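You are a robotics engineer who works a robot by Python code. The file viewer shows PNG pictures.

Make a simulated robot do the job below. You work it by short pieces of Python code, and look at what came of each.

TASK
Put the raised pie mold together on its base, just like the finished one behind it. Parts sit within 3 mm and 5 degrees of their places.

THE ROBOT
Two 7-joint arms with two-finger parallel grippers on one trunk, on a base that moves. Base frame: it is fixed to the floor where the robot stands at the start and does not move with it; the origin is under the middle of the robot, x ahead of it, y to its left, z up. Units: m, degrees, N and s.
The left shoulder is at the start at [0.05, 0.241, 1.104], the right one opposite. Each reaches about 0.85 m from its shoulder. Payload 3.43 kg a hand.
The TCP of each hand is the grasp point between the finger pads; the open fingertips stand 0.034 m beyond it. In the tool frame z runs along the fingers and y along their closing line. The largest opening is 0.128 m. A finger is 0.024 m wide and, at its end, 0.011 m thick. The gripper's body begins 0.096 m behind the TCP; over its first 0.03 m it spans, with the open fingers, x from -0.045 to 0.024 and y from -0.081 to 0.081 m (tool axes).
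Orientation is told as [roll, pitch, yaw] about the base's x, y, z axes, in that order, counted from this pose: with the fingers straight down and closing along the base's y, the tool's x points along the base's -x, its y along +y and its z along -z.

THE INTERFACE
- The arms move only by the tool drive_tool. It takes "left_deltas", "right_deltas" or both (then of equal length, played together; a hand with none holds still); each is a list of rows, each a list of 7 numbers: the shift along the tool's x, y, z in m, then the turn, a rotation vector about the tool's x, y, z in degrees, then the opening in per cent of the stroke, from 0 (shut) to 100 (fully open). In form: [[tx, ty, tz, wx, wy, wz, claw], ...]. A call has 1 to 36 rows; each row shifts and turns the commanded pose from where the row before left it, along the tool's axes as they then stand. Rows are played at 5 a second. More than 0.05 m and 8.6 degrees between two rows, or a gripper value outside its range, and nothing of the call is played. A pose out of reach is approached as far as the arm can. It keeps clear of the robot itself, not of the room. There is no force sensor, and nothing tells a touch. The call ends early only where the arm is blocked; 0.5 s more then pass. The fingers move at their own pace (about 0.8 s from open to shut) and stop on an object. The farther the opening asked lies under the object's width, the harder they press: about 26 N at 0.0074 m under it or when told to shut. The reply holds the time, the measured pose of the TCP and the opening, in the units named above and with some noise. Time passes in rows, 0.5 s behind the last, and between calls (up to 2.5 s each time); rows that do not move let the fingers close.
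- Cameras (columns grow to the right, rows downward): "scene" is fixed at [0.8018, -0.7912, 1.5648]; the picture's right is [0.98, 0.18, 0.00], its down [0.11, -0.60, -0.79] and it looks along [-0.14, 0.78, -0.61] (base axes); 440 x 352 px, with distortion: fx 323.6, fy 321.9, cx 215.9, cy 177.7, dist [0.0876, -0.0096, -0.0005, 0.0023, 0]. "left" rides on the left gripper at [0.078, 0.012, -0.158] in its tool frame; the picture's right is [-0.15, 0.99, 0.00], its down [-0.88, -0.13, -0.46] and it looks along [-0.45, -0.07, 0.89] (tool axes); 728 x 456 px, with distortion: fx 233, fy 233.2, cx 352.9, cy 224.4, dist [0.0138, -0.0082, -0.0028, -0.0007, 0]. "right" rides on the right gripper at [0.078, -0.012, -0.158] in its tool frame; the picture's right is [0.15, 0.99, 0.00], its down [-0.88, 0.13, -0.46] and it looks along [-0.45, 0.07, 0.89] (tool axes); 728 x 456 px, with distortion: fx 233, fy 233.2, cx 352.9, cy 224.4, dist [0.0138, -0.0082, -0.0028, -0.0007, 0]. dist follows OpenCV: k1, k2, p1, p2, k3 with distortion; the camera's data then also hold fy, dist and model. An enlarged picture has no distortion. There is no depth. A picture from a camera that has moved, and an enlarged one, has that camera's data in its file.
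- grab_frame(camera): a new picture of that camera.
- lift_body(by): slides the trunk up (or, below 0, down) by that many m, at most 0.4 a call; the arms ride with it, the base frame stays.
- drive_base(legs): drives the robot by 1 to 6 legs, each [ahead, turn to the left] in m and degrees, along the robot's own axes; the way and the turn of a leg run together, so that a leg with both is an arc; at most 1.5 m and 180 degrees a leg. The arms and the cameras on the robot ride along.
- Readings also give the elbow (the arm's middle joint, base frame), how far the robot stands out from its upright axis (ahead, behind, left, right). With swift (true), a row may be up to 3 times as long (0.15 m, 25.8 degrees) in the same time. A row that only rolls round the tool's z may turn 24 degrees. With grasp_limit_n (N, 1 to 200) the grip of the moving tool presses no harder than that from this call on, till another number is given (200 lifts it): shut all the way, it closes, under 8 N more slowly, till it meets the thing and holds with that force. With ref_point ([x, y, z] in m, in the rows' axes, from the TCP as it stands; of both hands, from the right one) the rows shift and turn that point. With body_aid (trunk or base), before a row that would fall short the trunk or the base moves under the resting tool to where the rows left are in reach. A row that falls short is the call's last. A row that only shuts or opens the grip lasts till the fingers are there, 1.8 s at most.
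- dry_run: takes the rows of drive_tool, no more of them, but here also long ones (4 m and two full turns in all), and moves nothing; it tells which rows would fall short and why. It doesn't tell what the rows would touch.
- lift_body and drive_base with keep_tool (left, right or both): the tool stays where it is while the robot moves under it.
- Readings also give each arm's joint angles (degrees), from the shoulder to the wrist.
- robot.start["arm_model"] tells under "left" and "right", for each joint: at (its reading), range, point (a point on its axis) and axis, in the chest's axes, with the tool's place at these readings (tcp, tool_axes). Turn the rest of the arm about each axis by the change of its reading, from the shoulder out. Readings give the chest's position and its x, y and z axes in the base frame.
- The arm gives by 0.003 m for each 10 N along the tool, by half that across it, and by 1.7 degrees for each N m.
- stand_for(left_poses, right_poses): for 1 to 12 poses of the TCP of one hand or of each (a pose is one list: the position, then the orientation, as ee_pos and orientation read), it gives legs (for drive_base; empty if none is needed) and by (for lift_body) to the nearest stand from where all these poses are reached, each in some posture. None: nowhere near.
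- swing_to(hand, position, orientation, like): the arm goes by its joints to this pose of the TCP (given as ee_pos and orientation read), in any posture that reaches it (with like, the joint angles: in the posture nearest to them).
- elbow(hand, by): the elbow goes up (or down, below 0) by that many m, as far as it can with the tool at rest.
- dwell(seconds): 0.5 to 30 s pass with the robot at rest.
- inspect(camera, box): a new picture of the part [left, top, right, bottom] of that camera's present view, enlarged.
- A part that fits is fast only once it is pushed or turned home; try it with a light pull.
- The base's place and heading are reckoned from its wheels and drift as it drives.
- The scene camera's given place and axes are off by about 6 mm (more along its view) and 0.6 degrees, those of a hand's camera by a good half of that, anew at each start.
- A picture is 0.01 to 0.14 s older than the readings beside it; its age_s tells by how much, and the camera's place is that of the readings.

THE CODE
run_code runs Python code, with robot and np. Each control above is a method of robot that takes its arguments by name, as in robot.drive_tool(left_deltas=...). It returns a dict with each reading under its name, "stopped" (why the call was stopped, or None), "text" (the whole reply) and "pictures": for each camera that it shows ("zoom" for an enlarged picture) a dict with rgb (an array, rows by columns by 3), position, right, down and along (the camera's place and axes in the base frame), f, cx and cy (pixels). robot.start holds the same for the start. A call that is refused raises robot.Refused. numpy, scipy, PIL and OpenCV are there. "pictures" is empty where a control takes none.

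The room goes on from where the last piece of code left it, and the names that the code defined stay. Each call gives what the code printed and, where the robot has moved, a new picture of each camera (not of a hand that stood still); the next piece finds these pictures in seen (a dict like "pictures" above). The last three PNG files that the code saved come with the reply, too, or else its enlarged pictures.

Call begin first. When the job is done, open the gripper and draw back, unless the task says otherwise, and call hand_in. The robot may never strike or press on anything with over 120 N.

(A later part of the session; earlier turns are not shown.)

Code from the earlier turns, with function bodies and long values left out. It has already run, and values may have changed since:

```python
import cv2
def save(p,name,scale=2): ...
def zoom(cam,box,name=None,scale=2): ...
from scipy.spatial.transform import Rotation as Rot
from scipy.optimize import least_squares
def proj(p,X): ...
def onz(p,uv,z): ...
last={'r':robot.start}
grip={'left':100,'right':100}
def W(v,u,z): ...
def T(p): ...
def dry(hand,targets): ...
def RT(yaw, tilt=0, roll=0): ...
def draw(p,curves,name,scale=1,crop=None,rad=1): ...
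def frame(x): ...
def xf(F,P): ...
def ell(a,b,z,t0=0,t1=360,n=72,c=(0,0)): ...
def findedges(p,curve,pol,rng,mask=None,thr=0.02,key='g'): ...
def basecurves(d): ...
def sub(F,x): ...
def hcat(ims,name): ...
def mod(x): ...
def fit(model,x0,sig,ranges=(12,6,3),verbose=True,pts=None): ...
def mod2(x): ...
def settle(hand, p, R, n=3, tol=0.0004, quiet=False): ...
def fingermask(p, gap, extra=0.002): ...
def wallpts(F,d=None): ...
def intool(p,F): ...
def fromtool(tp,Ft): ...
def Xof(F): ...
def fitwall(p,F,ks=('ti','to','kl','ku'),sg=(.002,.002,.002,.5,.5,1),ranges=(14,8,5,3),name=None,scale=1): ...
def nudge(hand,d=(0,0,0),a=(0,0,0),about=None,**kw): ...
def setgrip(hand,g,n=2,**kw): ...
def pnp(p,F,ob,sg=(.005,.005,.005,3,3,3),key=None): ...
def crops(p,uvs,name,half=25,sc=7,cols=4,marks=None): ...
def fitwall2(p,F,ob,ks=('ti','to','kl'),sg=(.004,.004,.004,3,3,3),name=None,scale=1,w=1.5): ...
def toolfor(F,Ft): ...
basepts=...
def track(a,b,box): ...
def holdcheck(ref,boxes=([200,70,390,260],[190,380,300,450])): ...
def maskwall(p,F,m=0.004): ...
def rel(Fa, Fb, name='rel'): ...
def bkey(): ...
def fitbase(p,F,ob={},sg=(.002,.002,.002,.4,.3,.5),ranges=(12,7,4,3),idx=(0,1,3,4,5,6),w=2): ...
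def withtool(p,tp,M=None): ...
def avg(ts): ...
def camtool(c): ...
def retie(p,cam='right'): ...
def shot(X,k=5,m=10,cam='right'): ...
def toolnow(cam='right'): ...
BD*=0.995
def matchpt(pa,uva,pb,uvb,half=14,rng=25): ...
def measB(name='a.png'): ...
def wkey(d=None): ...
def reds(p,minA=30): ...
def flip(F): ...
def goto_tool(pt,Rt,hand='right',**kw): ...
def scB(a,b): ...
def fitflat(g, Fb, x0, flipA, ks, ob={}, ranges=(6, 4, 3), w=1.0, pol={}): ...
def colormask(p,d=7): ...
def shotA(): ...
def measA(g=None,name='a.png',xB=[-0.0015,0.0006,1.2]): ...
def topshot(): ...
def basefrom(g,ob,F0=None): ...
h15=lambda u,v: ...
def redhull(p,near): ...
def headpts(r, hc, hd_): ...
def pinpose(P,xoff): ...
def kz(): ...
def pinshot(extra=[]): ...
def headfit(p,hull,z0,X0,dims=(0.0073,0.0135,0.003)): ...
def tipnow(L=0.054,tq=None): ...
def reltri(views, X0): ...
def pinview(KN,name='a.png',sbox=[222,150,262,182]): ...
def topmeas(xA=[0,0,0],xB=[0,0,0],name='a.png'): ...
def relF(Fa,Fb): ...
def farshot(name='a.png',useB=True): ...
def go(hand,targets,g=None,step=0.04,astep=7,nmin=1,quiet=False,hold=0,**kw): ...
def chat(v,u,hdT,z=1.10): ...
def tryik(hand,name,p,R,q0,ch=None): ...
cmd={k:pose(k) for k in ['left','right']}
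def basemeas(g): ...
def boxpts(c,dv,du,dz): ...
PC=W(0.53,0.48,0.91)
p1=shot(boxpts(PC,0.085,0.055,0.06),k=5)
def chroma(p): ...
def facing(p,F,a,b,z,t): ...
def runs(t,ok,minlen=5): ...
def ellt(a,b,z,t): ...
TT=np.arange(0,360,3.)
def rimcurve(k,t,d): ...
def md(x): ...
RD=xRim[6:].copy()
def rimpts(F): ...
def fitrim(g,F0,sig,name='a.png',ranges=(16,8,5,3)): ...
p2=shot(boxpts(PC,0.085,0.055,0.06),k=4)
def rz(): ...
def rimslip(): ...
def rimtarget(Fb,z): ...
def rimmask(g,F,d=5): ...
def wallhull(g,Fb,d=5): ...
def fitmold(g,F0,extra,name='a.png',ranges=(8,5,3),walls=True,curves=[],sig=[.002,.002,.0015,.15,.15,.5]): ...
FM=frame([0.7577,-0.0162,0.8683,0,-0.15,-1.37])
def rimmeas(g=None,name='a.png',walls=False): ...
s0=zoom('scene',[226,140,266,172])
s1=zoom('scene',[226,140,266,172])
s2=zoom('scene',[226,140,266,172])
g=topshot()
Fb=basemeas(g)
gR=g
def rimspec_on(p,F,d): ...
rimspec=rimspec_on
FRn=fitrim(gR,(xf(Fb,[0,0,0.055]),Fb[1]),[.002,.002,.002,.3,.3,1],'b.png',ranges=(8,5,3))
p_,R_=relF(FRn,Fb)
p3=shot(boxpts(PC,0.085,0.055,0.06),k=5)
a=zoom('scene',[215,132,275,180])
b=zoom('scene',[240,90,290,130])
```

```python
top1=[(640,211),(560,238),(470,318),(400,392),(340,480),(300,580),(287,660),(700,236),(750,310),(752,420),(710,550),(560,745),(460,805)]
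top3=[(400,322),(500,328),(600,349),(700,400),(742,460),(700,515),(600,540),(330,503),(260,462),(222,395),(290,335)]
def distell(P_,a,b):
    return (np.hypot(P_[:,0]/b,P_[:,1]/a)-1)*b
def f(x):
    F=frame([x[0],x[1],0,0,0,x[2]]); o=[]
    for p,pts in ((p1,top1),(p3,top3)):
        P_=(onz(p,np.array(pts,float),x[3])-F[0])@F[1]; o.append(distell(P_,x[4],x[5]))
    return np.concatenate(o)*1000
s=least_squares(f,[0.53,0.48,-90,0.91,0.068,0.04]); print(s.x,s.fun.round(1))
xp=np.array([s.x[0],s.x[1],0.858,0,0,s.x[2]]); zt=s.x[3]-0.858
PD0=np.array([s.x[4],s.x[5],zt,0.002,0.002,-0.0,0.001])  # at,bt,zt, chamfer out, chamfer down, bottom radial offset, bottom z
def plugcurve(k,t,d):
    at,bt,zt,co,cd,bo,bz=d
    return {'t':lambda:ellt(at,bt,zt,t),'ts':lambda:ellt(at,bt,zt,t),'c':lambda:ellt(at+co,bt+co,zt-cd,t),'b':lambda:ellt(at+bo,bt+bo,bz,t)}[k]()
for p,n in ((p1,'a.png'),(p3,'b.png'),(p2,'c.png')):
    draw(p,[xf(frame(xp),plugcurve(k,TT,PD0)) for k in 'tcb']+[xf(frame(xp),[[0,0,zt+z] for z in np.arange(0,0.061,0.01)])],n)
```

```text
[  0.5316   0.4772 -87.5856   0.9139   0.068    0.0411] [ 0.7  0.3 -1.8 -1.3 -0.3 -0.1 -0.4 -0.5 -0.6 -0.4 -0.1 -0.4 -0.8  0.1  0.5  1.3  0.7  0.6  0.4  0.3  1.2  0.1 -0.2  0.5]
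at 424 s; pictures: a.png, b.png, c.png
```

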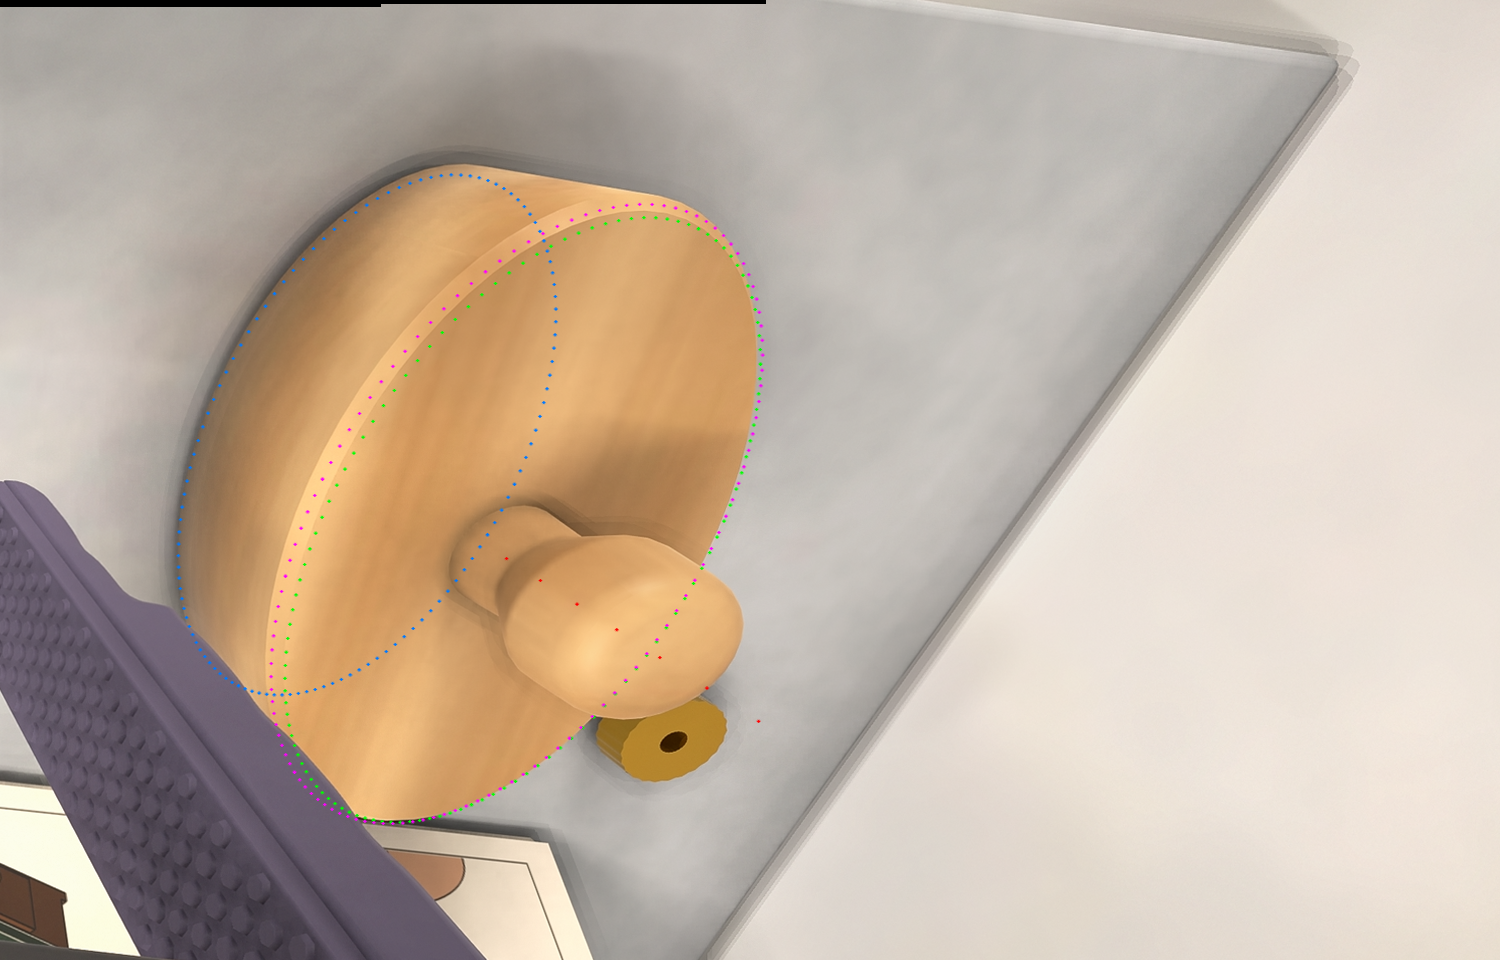

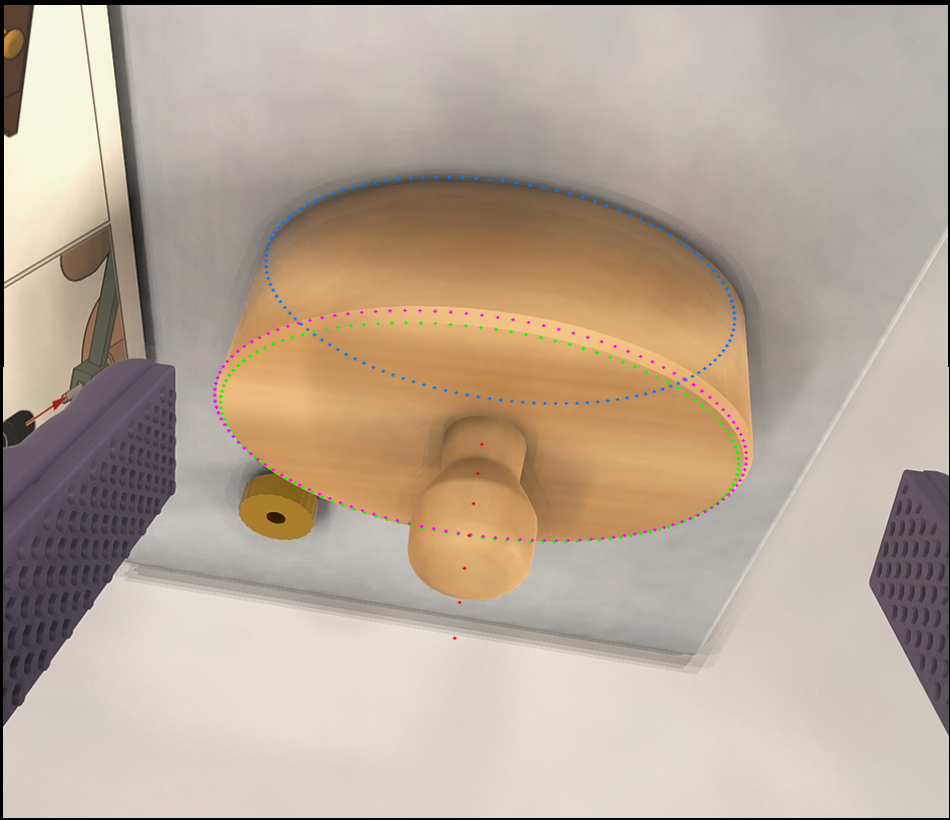

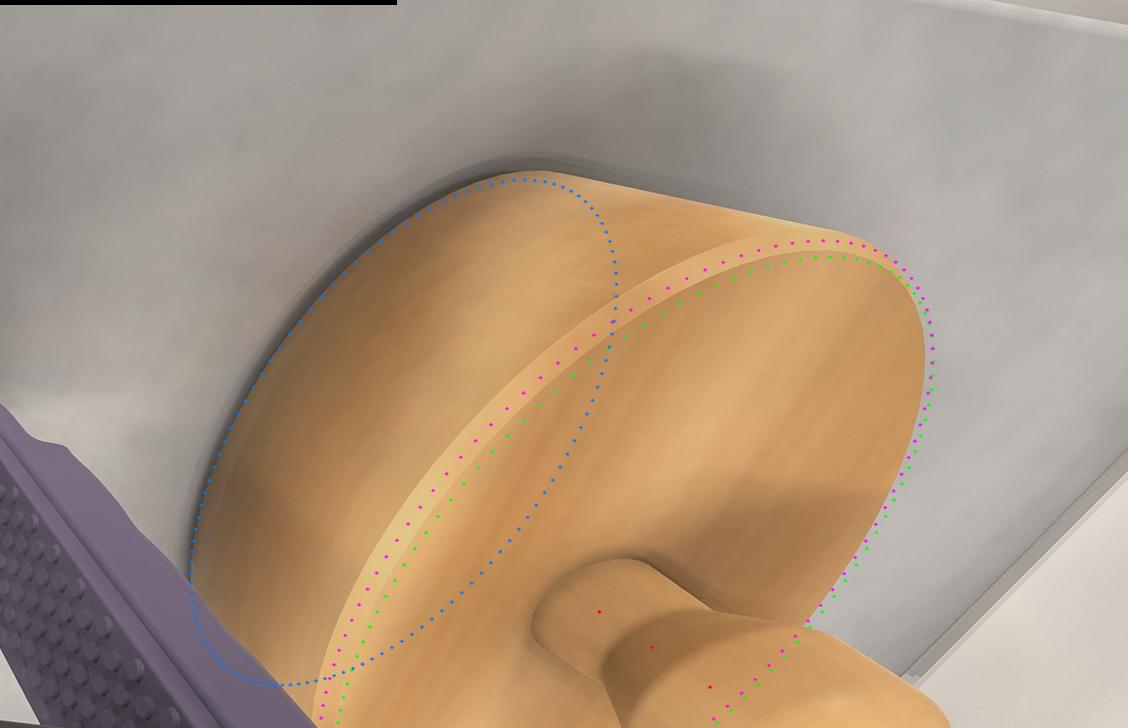

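```python
def knobmask(p,F,zt,d=4):
    m=np.zeros(p['rgb'].shape[:2],np.uint8)
    P_=np.concatenate([ell(r_,r_,zt+z,n=16) for r_,z in ((0.012,0),(0.0175,0.02),(0.0175,0.043))])
    cv2.fillConvexPoly(m,cv2.convexHull(proj(p,xf(F,P_)).astype(np.float32)).astype(np.int32),1)
    return cv2.dilate(m,np.ones((2*d+1,2*d+1)))
def plugspec(p,F,d,bottom=True):
    at,bt,zt,co,cd,bo,bz=d; sp=[]
    f=facing(p,F,at,bt,zt,TT); fb=facing(p,F,at+bo,bt+bo,bz,TT)
    for t in runs(TT,f>0.15): sp+= [('t',t,0,'g'),('c',t,0,'g')]
    for t in runs(TT,(f<-0.05)&(f>-0.6)): sp.append(('c',t,1,'c'))
    for t in runs(TT,(f<-1.1)): sp.append(('t',t,1,'c'))
    if bottom:
        for t in runs(TT,fb>0.15): sp.append(('b',t,1,'c'))
    return sp
def prep(p,F,zt,extra=None):
    q=dict(p); q.pop('g',None); q['mask']=colormask(p)*(1-knobmask(p,F,zt))
    if extra is not None: q['mask']=q['mask']*(1-extra)
    return {'g':q,'c':chroma(q)}
F0=frame(xp); PD0=np.array([0.068,0.0411,0.0559,0.0025,0.0025,0.001,0.002])
pp=[prep(p,F0,PD0[2]) for p in (p1,p2,p3)]
specs=[plugspec(p,F0,PD0) for p in (p1,p2,p3)]
def md(x):
    out=[]
    for i,(P_,sp) in enumerate(zip(pp,specs)):
        F=frame(x[:6]); F=(F[0]+x[13+3*i:16+3*i],F[1])
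        out+=[(P_[ch],xf(F,plugcurve(k,t,x[6:13])),pol) for k,t,pol,ch in sp]
    return out
x,sd=fit(md,np.r_[xp,PD0,np.zeros(9)],[.002,.002,0,.1,.1,2]+[.002]*3+[.001,.001,.002,.002]+[.0006]*9,ranges=(10,7,5,3))
print(x.round(4)); print(sd.round(4))
xPlug=x[:6].copy(); PD=x[6:13].copy()
for i,(p,n) in enumerate(((p1,'a.png'),(p2,None),(p3,'b.png'))):
    if n:
        F=frame(xPlug); F=(F[0]+x[13+3*i:16+3*i],F[1])
        draw(p,[xf(F,plugcurve(k,t,PD)) for k,t,_,_ in specs[i]]+[xf(F,np.concatenate([ell(r_,r_,PD[2]+z,n=36) for r_,z in ((0.011,0),(0.015,0.022),(0.015,0.035),(0.011,0.04))]))],n,2,[int(v) for v in (*(proj(p,xf(F,[0,0,0.05]))-[340,400]),*(proj(p,xf(F,[0,0,0.05]))+[340,290]))])
```

```text
med abs px [(31, 0.06), (40, 0.09), None, (9, 0.06), (10, 0.07), (41, 0.08), (31, 0.21), (37, 0.16), None, (6, 0.19), (16, 0.48), (38, 0.17), (31, 0.17), (49, 0.23), (5, 0.07), (5, 0.58), (22, 0.16), (49, 0.16)]
[  0.5309   0.4769   0.858   -0.0641   0.0044 -85.9448   0.0684   0.0413   0.0554   0.0026   0.0029   0.0016   0.0043   0.      -0.0002   0.0002
   0.0003  -0.0004   0.0001  -0.0004   0.0005  -0.0001]
[0.0004 0.0009 0.     0.0696 0.094  0.1344 0.0003 0.0002 0.0008 0.0001 0.0001 0.0002 0.001  0.0004 0.0004 0.0004 0.0004 0.0004 0.0004 0.0004 0.0004
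 0.0004]
at 424 s; pictures: a.png, b.png
```

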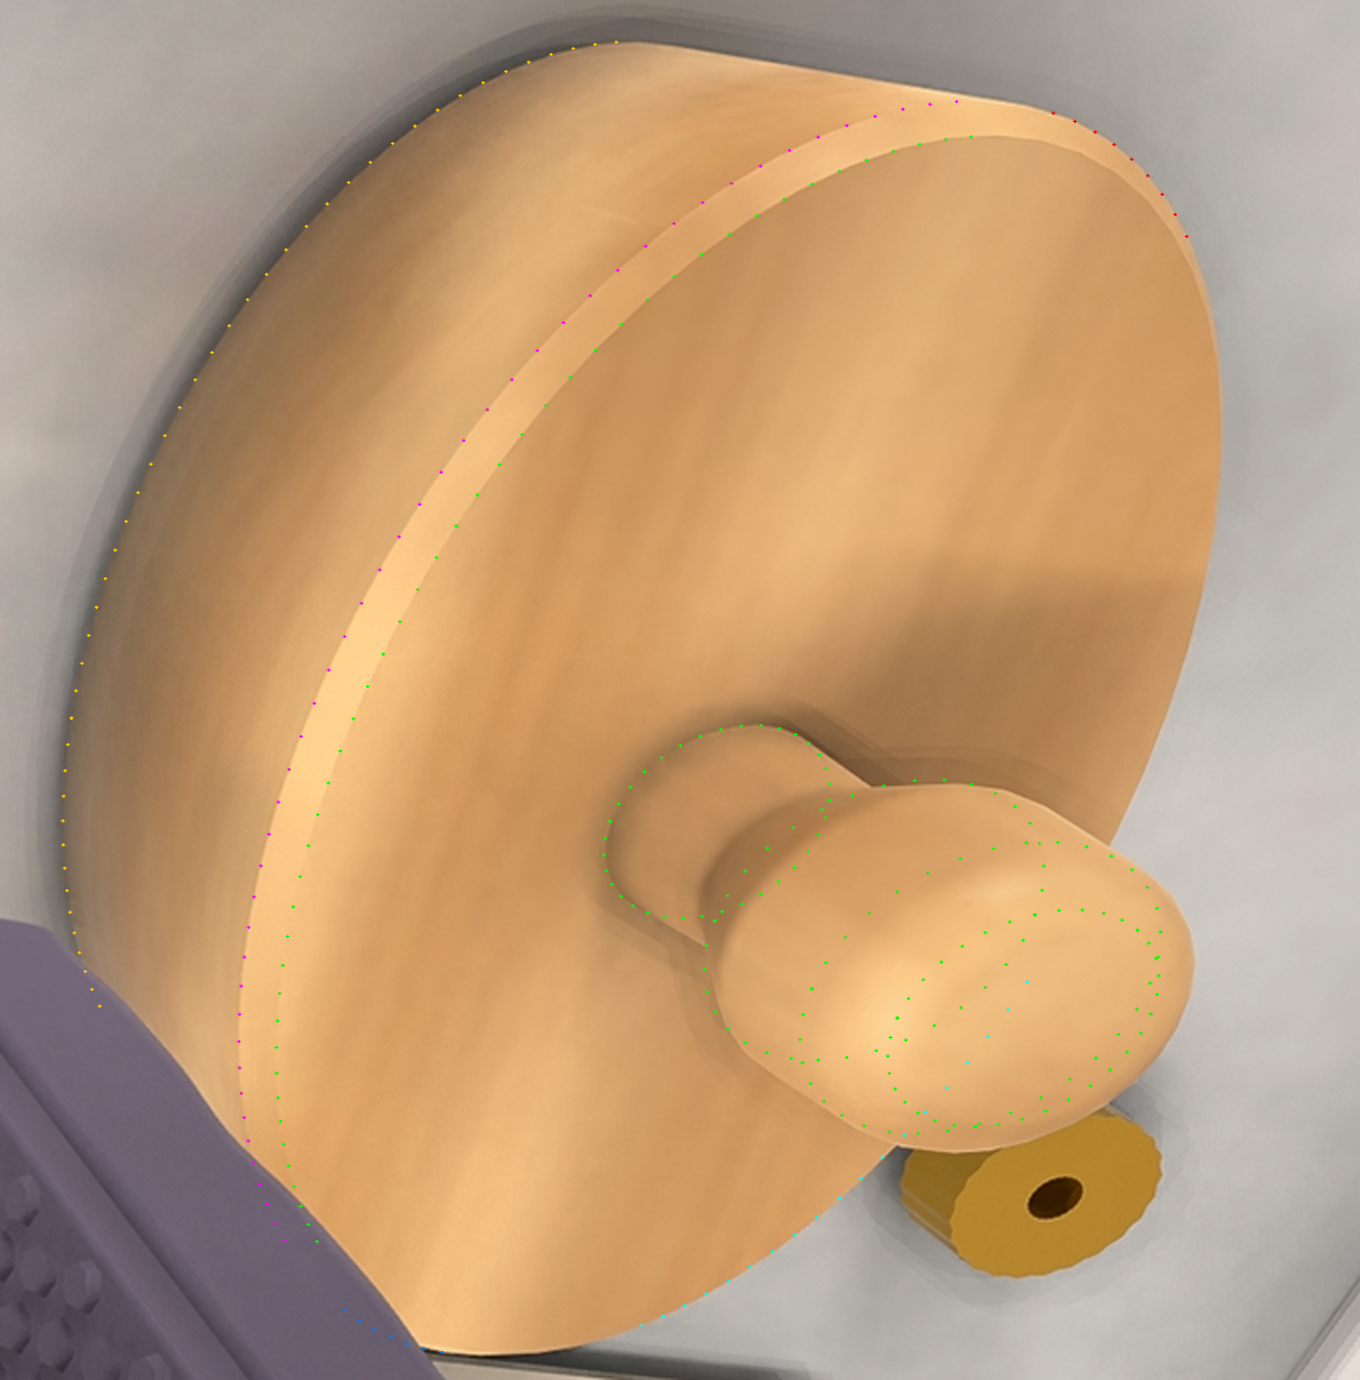

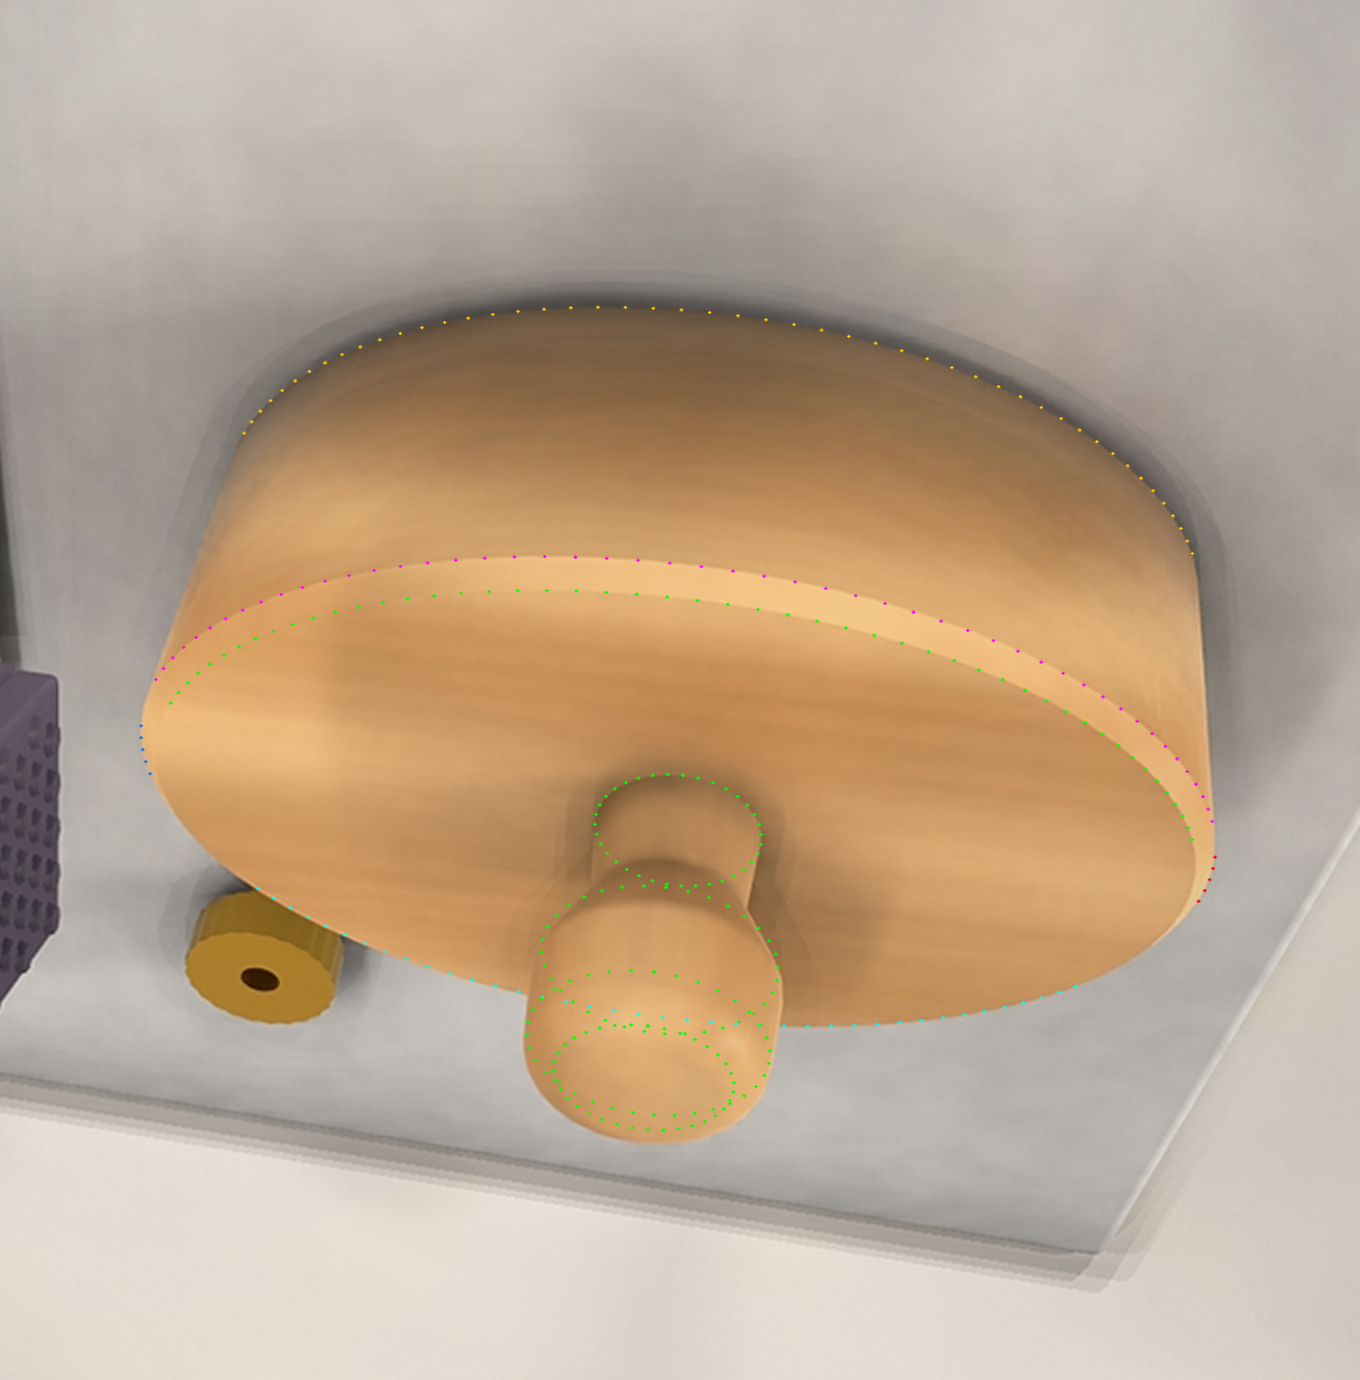

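```python
FP=frame([xPlug[0],xPlug[1],0.858,0,0,xPlug[5]])
def plugplan(tilt,psi):
    Rg=RT(psi,tilt); pg=xf(FP,[0,0,0.0884])-Rg[:,2]*0.010
    It=(Rg.T@(FP[0]-pg),Rg.T@FP[1])
    way=[('grip',[xPlug[0],xPlug[1],0.858,0,0,xPlug[5]]),('lift',[xPlug[0],xPlug[1],0.88,0,0,xPlug[5]]),('w1',[0.52,0.33,0.90,0,0,xPlug[5]]),('w2',[0.53,0.25,0.92,0,0,xPlug[5]-30]),('w3',[0.56,0.12,0.93,0,0,xPlug[5]-50]),('w4',[0.64,0.01,0.955,0,0,-165]),('above',[0.757,-0.016,0.955,0,0,-181.3]),('in',[0.757,-0.016,0.871,0,0,-181.3])]
    q=np.array(last['r']['right_joint angles']); print('tilt',tilt,'psi',psi)
    for n,x in way:
        p,R=toolfor(frame(x),It); q=tryik('right',n,p,R,q)
    return pg,Rg,It
plugplan(30,94); plugplan(30,110); plugplan(24,100);
```

```text
tilt 30 psi 94
grip                       [ 96   4 -89  59  89 -65  11] 0.0 elb [0.592 0.059 1.135] wr [0.54  0.354 1.159]
lift                       [ 98   3 -88  58  90 -67  10] 0.0 elb [0.59  0.06  1.145] wr [0.54  0.354 1.181]
w1                         [102  29 -87 102  88 -70  29] 0.0 elb [ 0.668 -0.056  1.161] wr [0.529 0.207 1.201]
w2                         [110  34 -88 119  83 -83  71] 0.0 elb [ 0.67  -0.088  1.195] wr [0.476 0.139 1.221]
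w3                         [118  50 -86 138  91 -95  91] 0.0 elb [ 0.679 -0.181  1.201] wr [0.472 0.035 1.231]
w4                         [ 124   67  -85  138   96 -111  100] 0.0 elb [ 0.669 -0.272  1.178] wr [ 0.521 -0.022  1.256]
above                      [ 120   73  -91  122   81 -112   90] 0.0 elb [ 0.665 -0.294  1.155] wr [ 0.634 -0.013  1.256]
in                         [ 112   78  -98  128   72 -102   95] 0.0 elb [ 0.662 -0.309  1.13 ] wr [ 0.634 -0.013  1.172]
tilt 30 psi 110
grip                       [ 94   3 -84  52  96 -68 -14] 0.0 elb [0.589 0.063 1.122] wr [0.573 0.361 1.159]
lift                       [ 96   2 -83  50  97 -70 -14] 0.0 elb [0.586 0.065 1.133] wr [0.573 0.361 1.181]
w1                         [ 98  30 -82  97  95 -71   6] 0.0 elb [ 0.673 -0.058  1.14 ] wr [0.562 0.214 1.201]
w2                         [105  39 -82 119  86 -80  50] 0.0 elb [ 0.683 -0.11   1.167] wr [0.509 0.129 1.221]
w3                         [111  58 -79 139  91 -90  70] 0.0 elb [ 0.686 -0.214  1.17 ] wr [0.499 0.013 1.231]
w4                         [ 117   75  -76  140   95 -106   80] 0.0 elb [ 0.662 -0.304  1.149] wr [ 0.535 -0.053  1.256]
above                      [ 113   80  -81  124   81 -106   72] 0.0 elb [ 0.656 -0.321  1.133] wr [ 0.638 -0.047  1.256]
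in                         [104  85 -89 131  72 -95  76] 0.0 elb [ 0.645 -0.342  1.112] wr [ 0.638 -0.047  1.172]
tilt 24 psi 100
grip                       [ 96  -2 -87  46  94 -73  -3] 0.0 elb [0.566 0.08  1.136] wr [0.548 0.378 1.171]
lift                       [ 98  -3 -86  45  95 -75  -4] 0.0 elb [0.562 0.082 1.147] wr [0.548 0.378 1.193]
w1                         [102  26 -85  94  94 -77  19] 0.0 elb [ 0.66  -0.038  1.161] wr [0.537 0.232 1.213]
w2                         [109  34 -86 113  90 -85  59] 0.0 elb [ 0.671 -0.085  1.19 ] wr [0.496 0.156 1.233]
w3                         [116  52 -84 133  96 -94  80] 0.0 elb [ 0.682 -0.187  1.193] wr [0.496 0.043 1.243]
w4                         [ 122   70  -83  134   99 -109   90] 0.0 elb [ 0.668 -0.282  1.168] wr [ 0.547 -0.026  1.268]
above                      [ 118   75  -88  117   86 -110   81] 0.0 elb [ 0.664 -0.3    1.149] wr [ 0.657 -0.024  1.268]
in                         [110  80 -94 125  78 -99  85] 0.0 elb [ 0.657 -0.319  1.125] wr [ 0.657 -0.024  1.184]
at 424 s; pictures: none, as the robot has not moved
```

```python
pg,Rg,ItP=plugplan(28,104)
def plugpts(F): return xf(F,np.r_[ell(0.072,0.045,0,n=24),ell(0.072,0.045,0.056,n=24),ell(0.016,0.016,0.098,n=8)])
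def fitplug(g,F0,sig,name='a.png',ranges=(10,6,4,3),bottom=True,extra=None,inmold=False):
    P_=prep(g,F0,PD[2],extra); sp=plugspec(g,F0,PD,bottom)
    md=lambda x:[(P_[ch],xf(sub(F0,x),plugcurve(k,t,PD)),pol) for k,t,pol,ch in sp]
    x,sd=fit(md,np.zeros(6),sig,ranges); F=sub(F0,x)
    print('plug',Xof(F),'sd',(sd*[1e3,1e3,1e3,1,1,1]).round(2))
    if name: draw(g,[c[findedges(p,c,pol,3,p['mask'])[2]] for p,c,pol in md(x) if findedges(p,c,pol,3,p['mask'])[2].any()],name)
    return F
grip['right']=50
goto_tool(pg-Rg[:,2]*0.05,Rg,step=0.015)
p4=shot(plugpts(FP),k=5); FP4=fitplug(p4,FP,[.002,.002,.001,.2,.2,1])
```

```text
tilt 28 psi 104
grip                       [ 95   2 -86  52  94 -69  -6] 0.0 elb [0.584 0.067 1.129] wr [0.559 0.365 1.164]
lift                       [ 97   1 -85  50  95 -71  -6] 0.0 elb [0.581 0.068 1.14 ] wr [0.559 0.365 1.186]
w1                         [100  29 -84  97  93 -73  14] 0.0 elb [ 0.669 -0.052  1.151] wr [0.548 0.218 1.206]
w2                         [107  37 -84 117  86 -82  57] 0.0 elb [ 0.677 -0.098  1.18 ] wr [0.498 0.139 1.226]
w3                         [114  55 -82 137  93 -92  77] 0.0 elb [ 0.684 -0.199  1.183] wr [0.492 0.027 1.236]
w4                         [ 120   72  -80  138   97 -108   87] 0.0 elb [ 0.666 -0.291  1.161] wr [ 0.535 -0.039  1.261]
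above                      [ 116   77  -86  122   82 -109   78] 0.0 elb [ 0.661 -0.309  1.142] wr [ 0.643 -0.033  1.261]
in                         [108  82 -92 129  73 -98  83] 0.0 elb [ 0.653 -0.328  1.119] wr [ 0.643 -0.033  1.177]
right T [0.5393 0.4488 0.9986] err mm [ 0.3 -1.8  1.9] deg [0.09 0.22 0.04] gap 0.0637 q [98.8, 5.8, -83.8, 57.4, 95.5, -72.7, -3.2] elb [0.6007 0.0494 1.1494] chz 1.1004
med abs px [(31, 0.09), (45, 0.1), (8, 0.09), (7, 0.3), (6, 0.28), (45, 0.08)]
plug [  0.5308   0.4771   0.8577   0.0124   0.0999 -86.0329] sd [0.1  0.12 0.21 0.07 0.11 0.17]
at 426 s; pictures: scene, right, a.png
```

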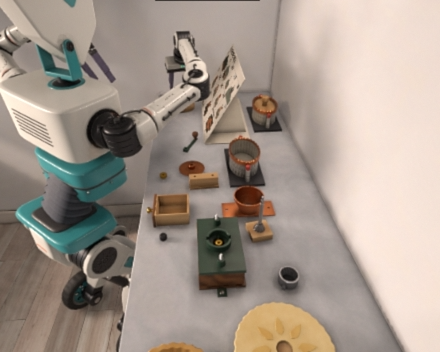

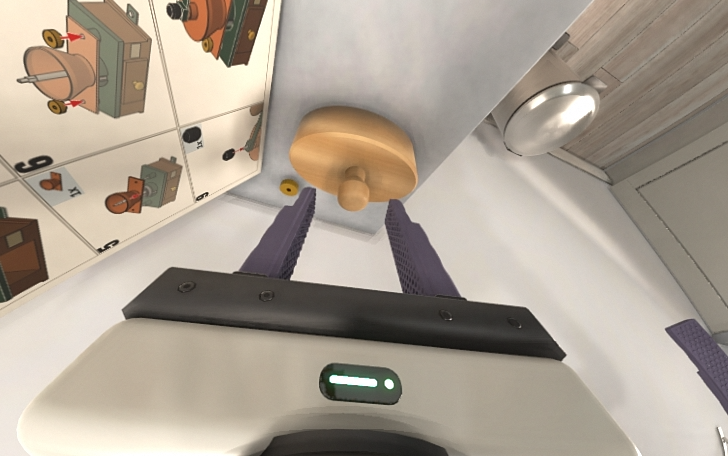

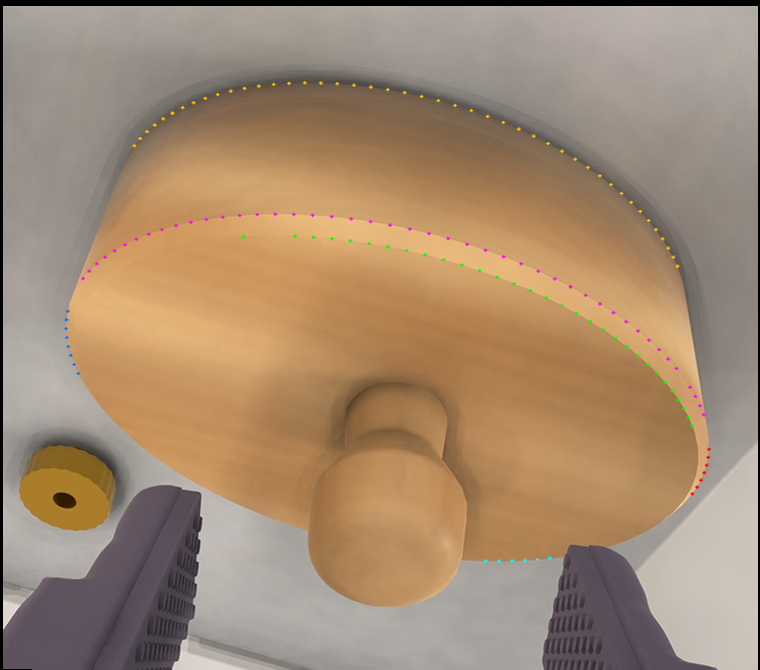

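```python
goto_tool(pg-Rg[:,2]*0.012,Rg,step=0.008)
goto_tool(pg,Rg,step=0.003)
print('offset mm',T(toolnow()[0]-pg)*1000)
setgrip('right',30,3)
setgrip('right',0,5,grasp_limit_n=25)
p5=shot(plugpts(FP),k=5); FP5=fitplug(p5,FP4,[.002,.002,.001,.5,.5,1],None)
It5p=intool(p5,FP5)
def pz(): return zoom('right',[260,80,450,230])
pz0=pz()
nudge('right',(0,0,0.008),step=0.002,hold=2)
p6=shot(plugpts(fromtool(toolnow(),It5p)),k=5); FP6=fitplug(p6,fromtool(p6['tool'],It5p),[.002,.002,.002,1,1,1],'b.png')
It6p=intool(p6,FP6); print(It5p[0],It6p[0],Rot.from_matrix(It5p[1].T@It6p[1]).as_rotvec(degrees=True))
hcat([pz0['rgb'],pz()['rgb']],'a.png')
```

```text
right T [0.5322 0.4679 0.9672] err mm [-0.9 -0.3  3.1] deg [0.34 0.1  0.01] gap 0.0637 q [95.6, 2.7, -84.7, 54.1, 93.2, -69.6, -4.4] elb [0.5884 0.0639 1.1338] chz 1.1004
right T [0.5333 0.4735 0.9539] err mm [0.3 0.3 1.1] deg [ 0.56 -0.04  0.01] gap 0.0637 q [94.3, 1.5, -84.8, 51.9, 92.7, -68.7, -5.7] elb [0.5835 0.0678 1.1265] chz 1.1004
offset mm [ 1.2085  0.7465 -1.0731]
gap 0.0387 [0.5333 0.4738 0.9541] None
gap 0.0311 [0.5331 0.4737 0.9542] None
med abs px [(33, 0.07), (43, 0.12), (6, 0.19), (6, 0.41), (13, 0.21), (43, 0.08)]
plug [  0.5318   0.4783   0.8583  -0.0381   0.0947 -85.9885] sd [0.08 0.09 0.14 0.06 0.11 0.17]
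right T [0.5321 0.4733 0.9638] err mm [-0.9  0.1  3. ] deg [ 0.06 -0.07 -0.14] gap 0.0311 q [95.2, 0.9, -85.1, 51.0, 93.6, -69.5, -5.9] elb [0.5824 0.0682 1.1343] chz 1.1058
med abs px [(33, 0.11), (41, 0.15), (7, 0.11), (6, 0.91), (14, 0.53), (43, 0.11)]
plug [  0.531    0.4776   0.8675   0.0391  -0.0141 -86.0675] sd [0.09 0.1  0.16 0.07 0.11 0.17]
[0.0403 0.0001 0.087 ] [0.0403 0.0001 0.0871] [ 0.0066 -0.0051 -0.0088]
at 433 s; pictures: scene, right, b.png, a.png
```

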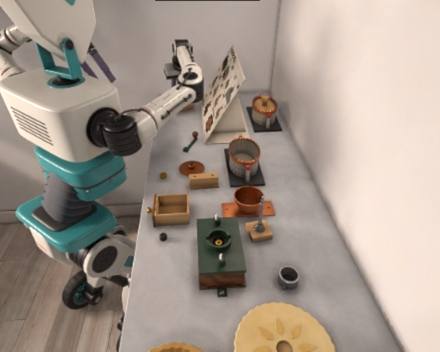

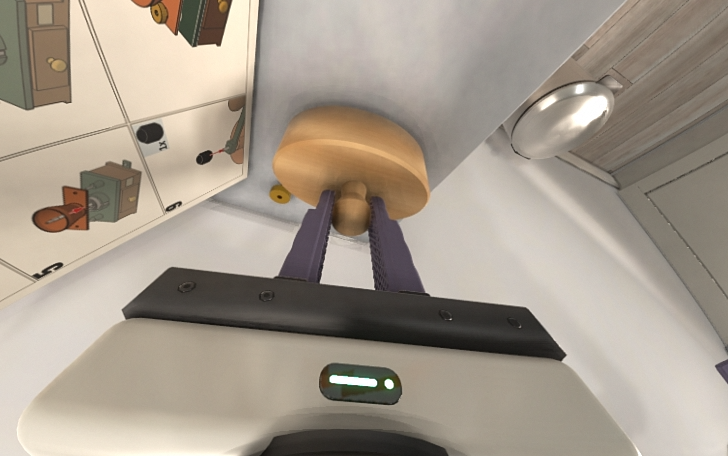

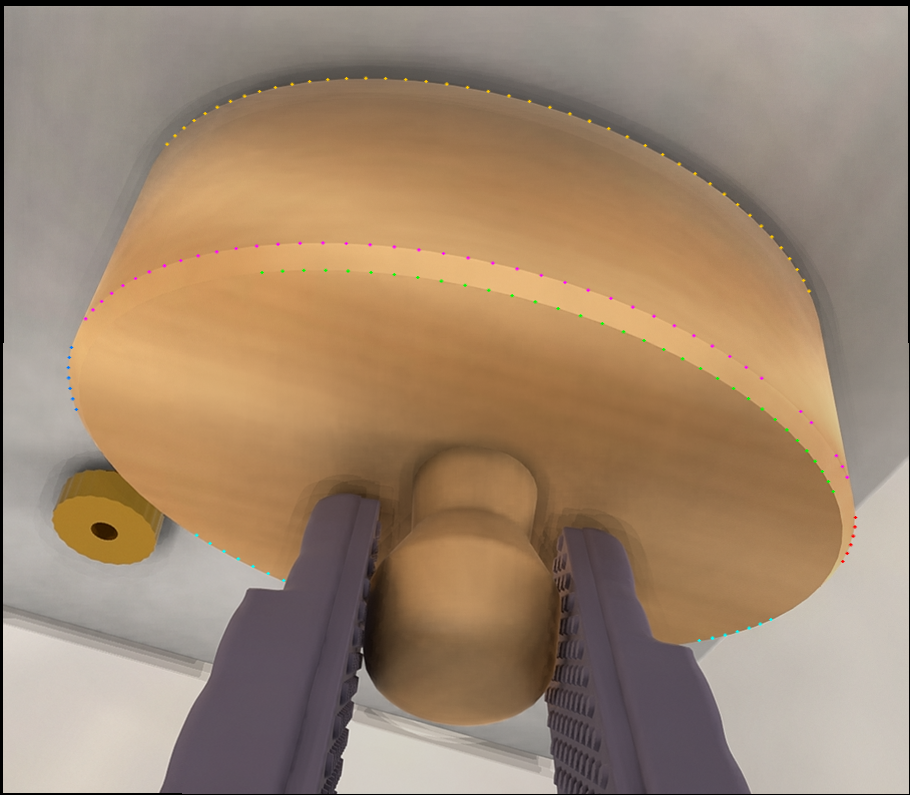

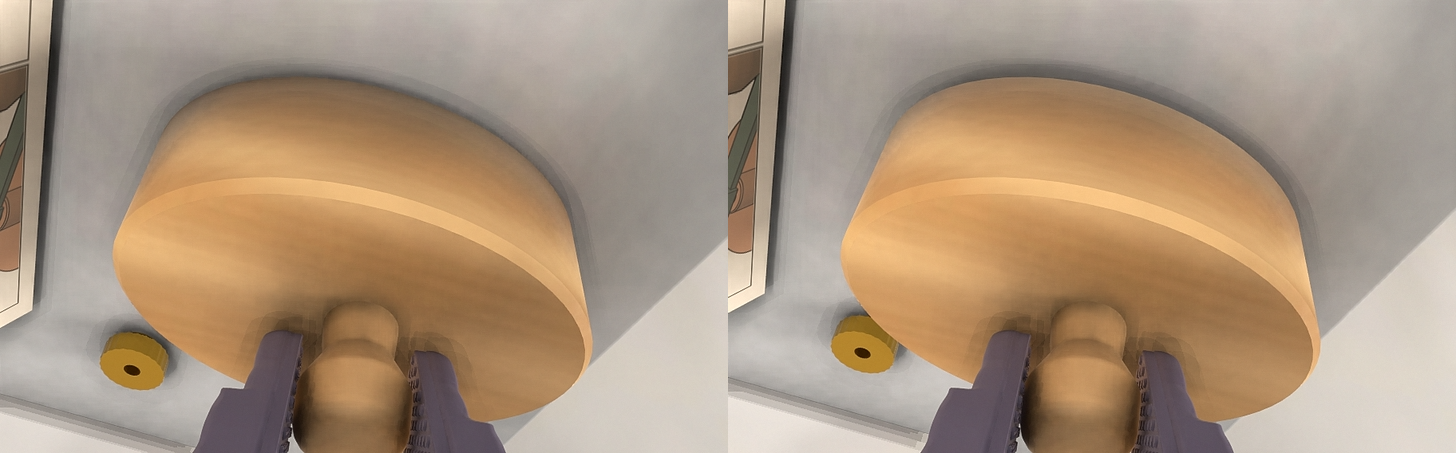

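```python
ItP=It6p
def cmdfor(F):
    pt,Rt=toolfor(F,ItP); pm,Rm=toolnow(); p,R=cmd['right']
    return p+pt-pm,Rt@Rm.T@R
def plugnow(name=None,**kw):
    g=shot(plugpts(fromtool(toolnow(),ItP)),k=5); F=fitplug(g,fromtool(g['tool'],ItP),[.002,.002,.002,1,1,1.5],name,**kw)
    It=intool(g,F); print('in hand shift mm',((It[0]-ItP[0])*1000).round(2),'deg',Rot.from_matrix(ItP[1].T@It[1]).as_rotvec(degrees=True).round(2),'gap',last['r']['right_finger_gap']); return g,F
tg=[cmdfor(frame(x)) for x in ([0.528,0.465,0.885,0,0,-86],[0.52,0.34,0.905,0,0,-90],[0.525,0.27,0.92,0,0,-112])]
go('right',tg,step=0.007,astep=3.5)
g,F=plugnow('a.png')
```

```text
right T [0.5247 0.2632 1.0148] err mm [-0.3 -2.3  1.5] deg [ 0.4  -0.12 -0.06] gap 0.0311 q [108.7, 34.4, -87.4, 113.6, 87.6, -77.8, 51.8] elb [ 0.674  -0.089   1.1868] chz 1.0998
med abs px [(29, 0.06), (45, 0.17), (7, 0.23), (6, 0.51), (13, 0.23), (43, 0.15)]
plug [   0.5257    0.2689    0.9189   -0.2251    0.4527 -111.786 ] sd [0.08 0.09 0.14 0.06 0.11 0.17]
in hand shift mm [-0.12 -0.03  0.14] deg [-0.08  0.11  0.14] gap 0.0311
at 440 s; pictures: scene, right, a.png
```

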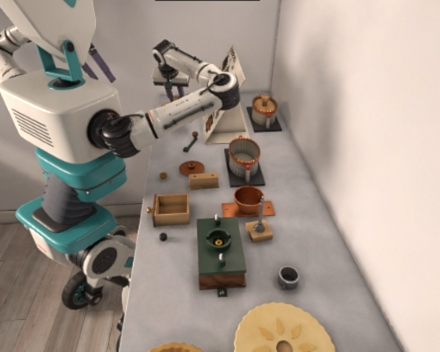

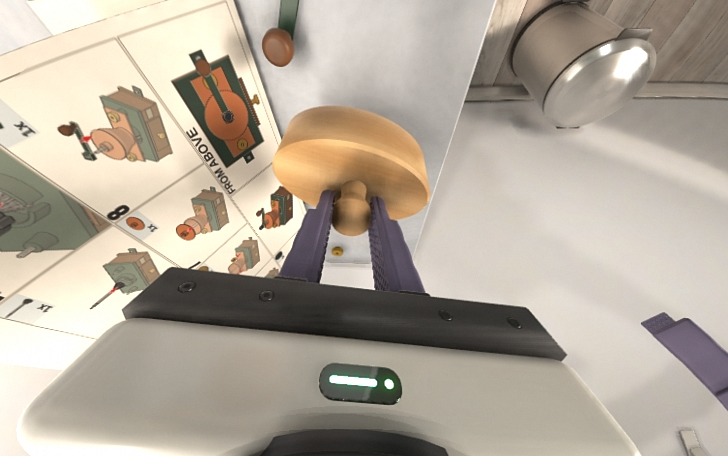

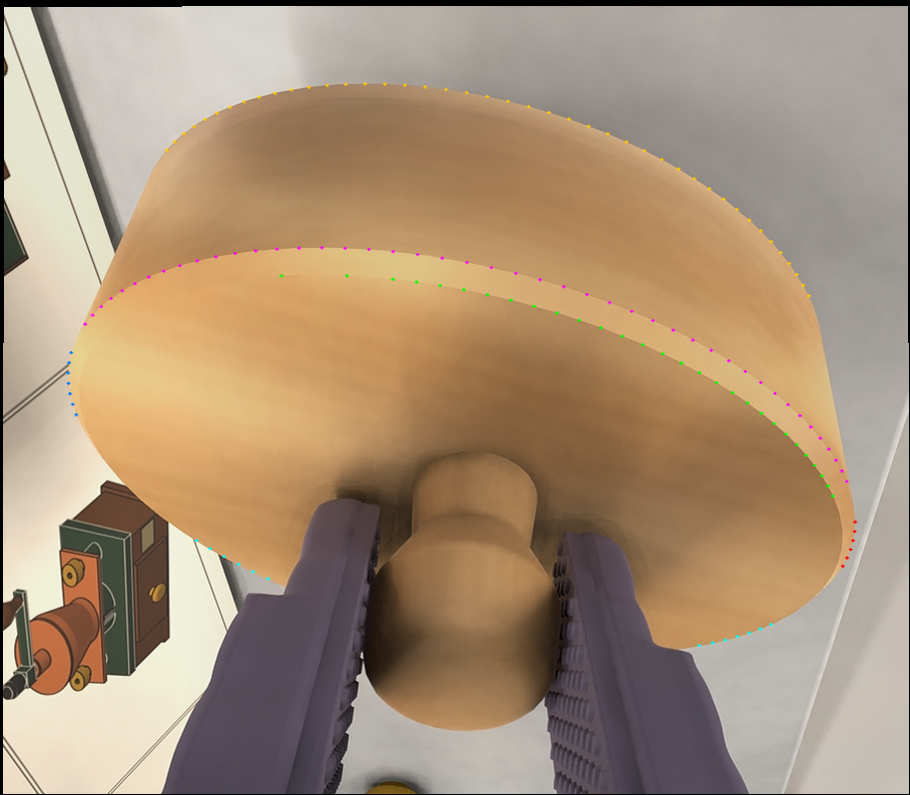

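```python
tg=[cmdfor(frame(x)) for x in ([0.555,0.15,0.935,0,0,-130],[0.605,0.065,0.957,0,0,-148],[0.66,0.01,0.958,0,0,-168],[0.757,-0.016,0.958,0,0,-181.3],[0.757,-0.016,0.871,0,0,-181.3])]
d=dry('right',tg)
if 'every row is in reach' in d['text']:
    go('right',tg[:3],step=0.007,astep=3.5)
    g,F=plugnow('a.png')
```

```text
every row is in reach
right T [0.6563 0.0085 1.0506] err mm [ 0.6 -1.6 -1.7] deg [ 0.28 -0.08  0.  ] gap 0.0311 q [121.8, 72.6, -84.4, 134.9, 94.4, -107.2, 85.3] elb [ 0.6658 -0.2917  1.1605] chz 1.1004
med abs px [(45, 0.17), (40, 0.6), (7, 0.31), (6, 0.4), (14, 0.27), (43, 0.31)]
plug [   0.6603    0.0102    0.9553    0.0981    0.0104 -168.1939] sd [0.1  0.1  0.15 0.13 0.08 0.21]
in hand shift mm [-0.13 -0.38 -0.32] deg [ 0.26  0.26 -0.14] gap 0.0311
at 450 s; pictures: scene, right, a.png
```

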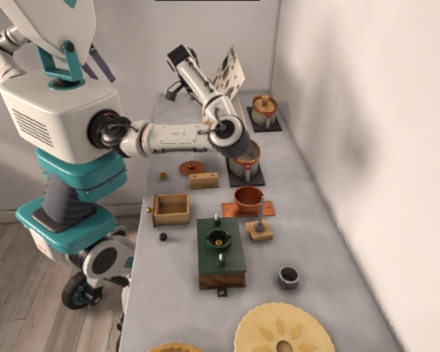

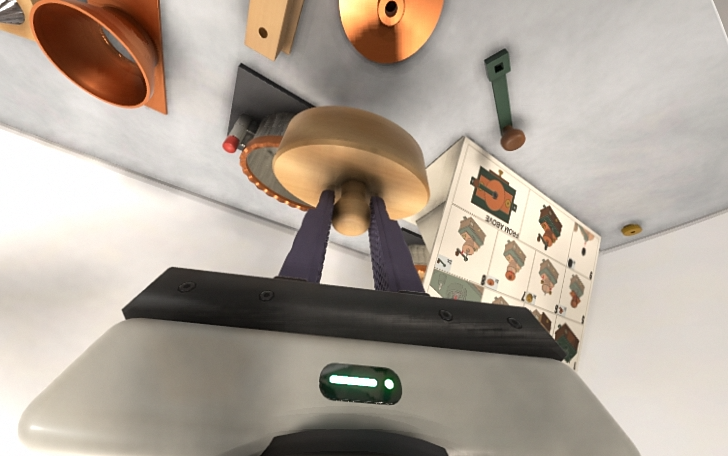

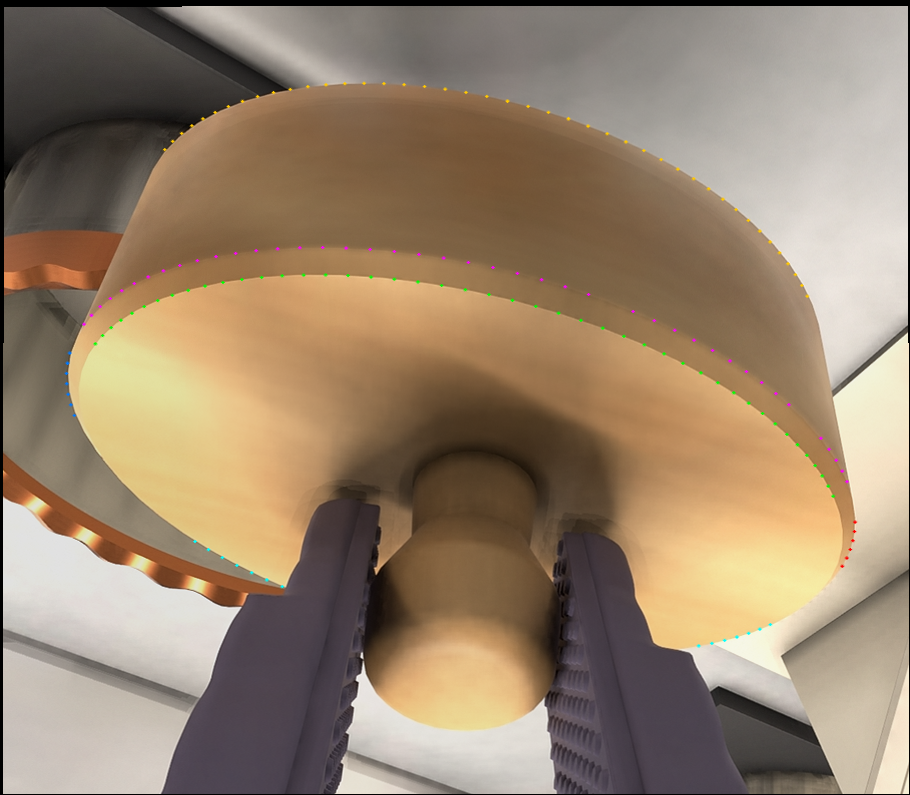

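```python
go('right',[cmdfor(frame([0.7572,-0.0162,0.955,0,0,-181.3]))],step=0.005,astep=2)
g=shot(np.r_[plugpts(fromtool(toolnow(),ItP)),basepts(FM),rimpts((xf(FM,[0,0,0.056]),FM[1]))],k=5); g['mask']=colormask(g)
FPn=fitplug(g,fromtool(g['tool'],ItP),[.001,.001,.001,.5,.5,1],None)
FRm=(xf(FM,[0.0006,-0.0003,0.0558]),FM[1])
draw(g,[np.concatenate([xf(FM,c) for c,_ in basecurves(BD)[:4]]),xf(FRm,ellt(RD[4],RD[5],0,TT)),xf(FRm,ellt(RD[0],RD[1],RD[3],TT))],'a.png')
zoom('scene',[215,125,275,185],'b.png')
```

```text
right T [ 0.7534 -0.0184  1.0513] err mm [ 1.4 -3.  -1. ] deg [0.3  0.29 0.2 ] gap 0.0311 q [119.4, 76.7, -88.9, 121.4, 83.4, -108.1, 78.4] elb [ 0.661  -0.3122  1.1465] chz 1.0994
med abs px [(45, 0.12), (43, 0.3), (7, 0.8), (6, 0.94), (14, 0.15), (43, 0.3)]
plug [  0.7567  -0.017    0.9552   0.0216  -0.1462 178.7878] sd [0.11 0.11 0.15 0.13 0.06 0.2 ]
at 454 s; pictures: scene, right, a.png, b.png
```

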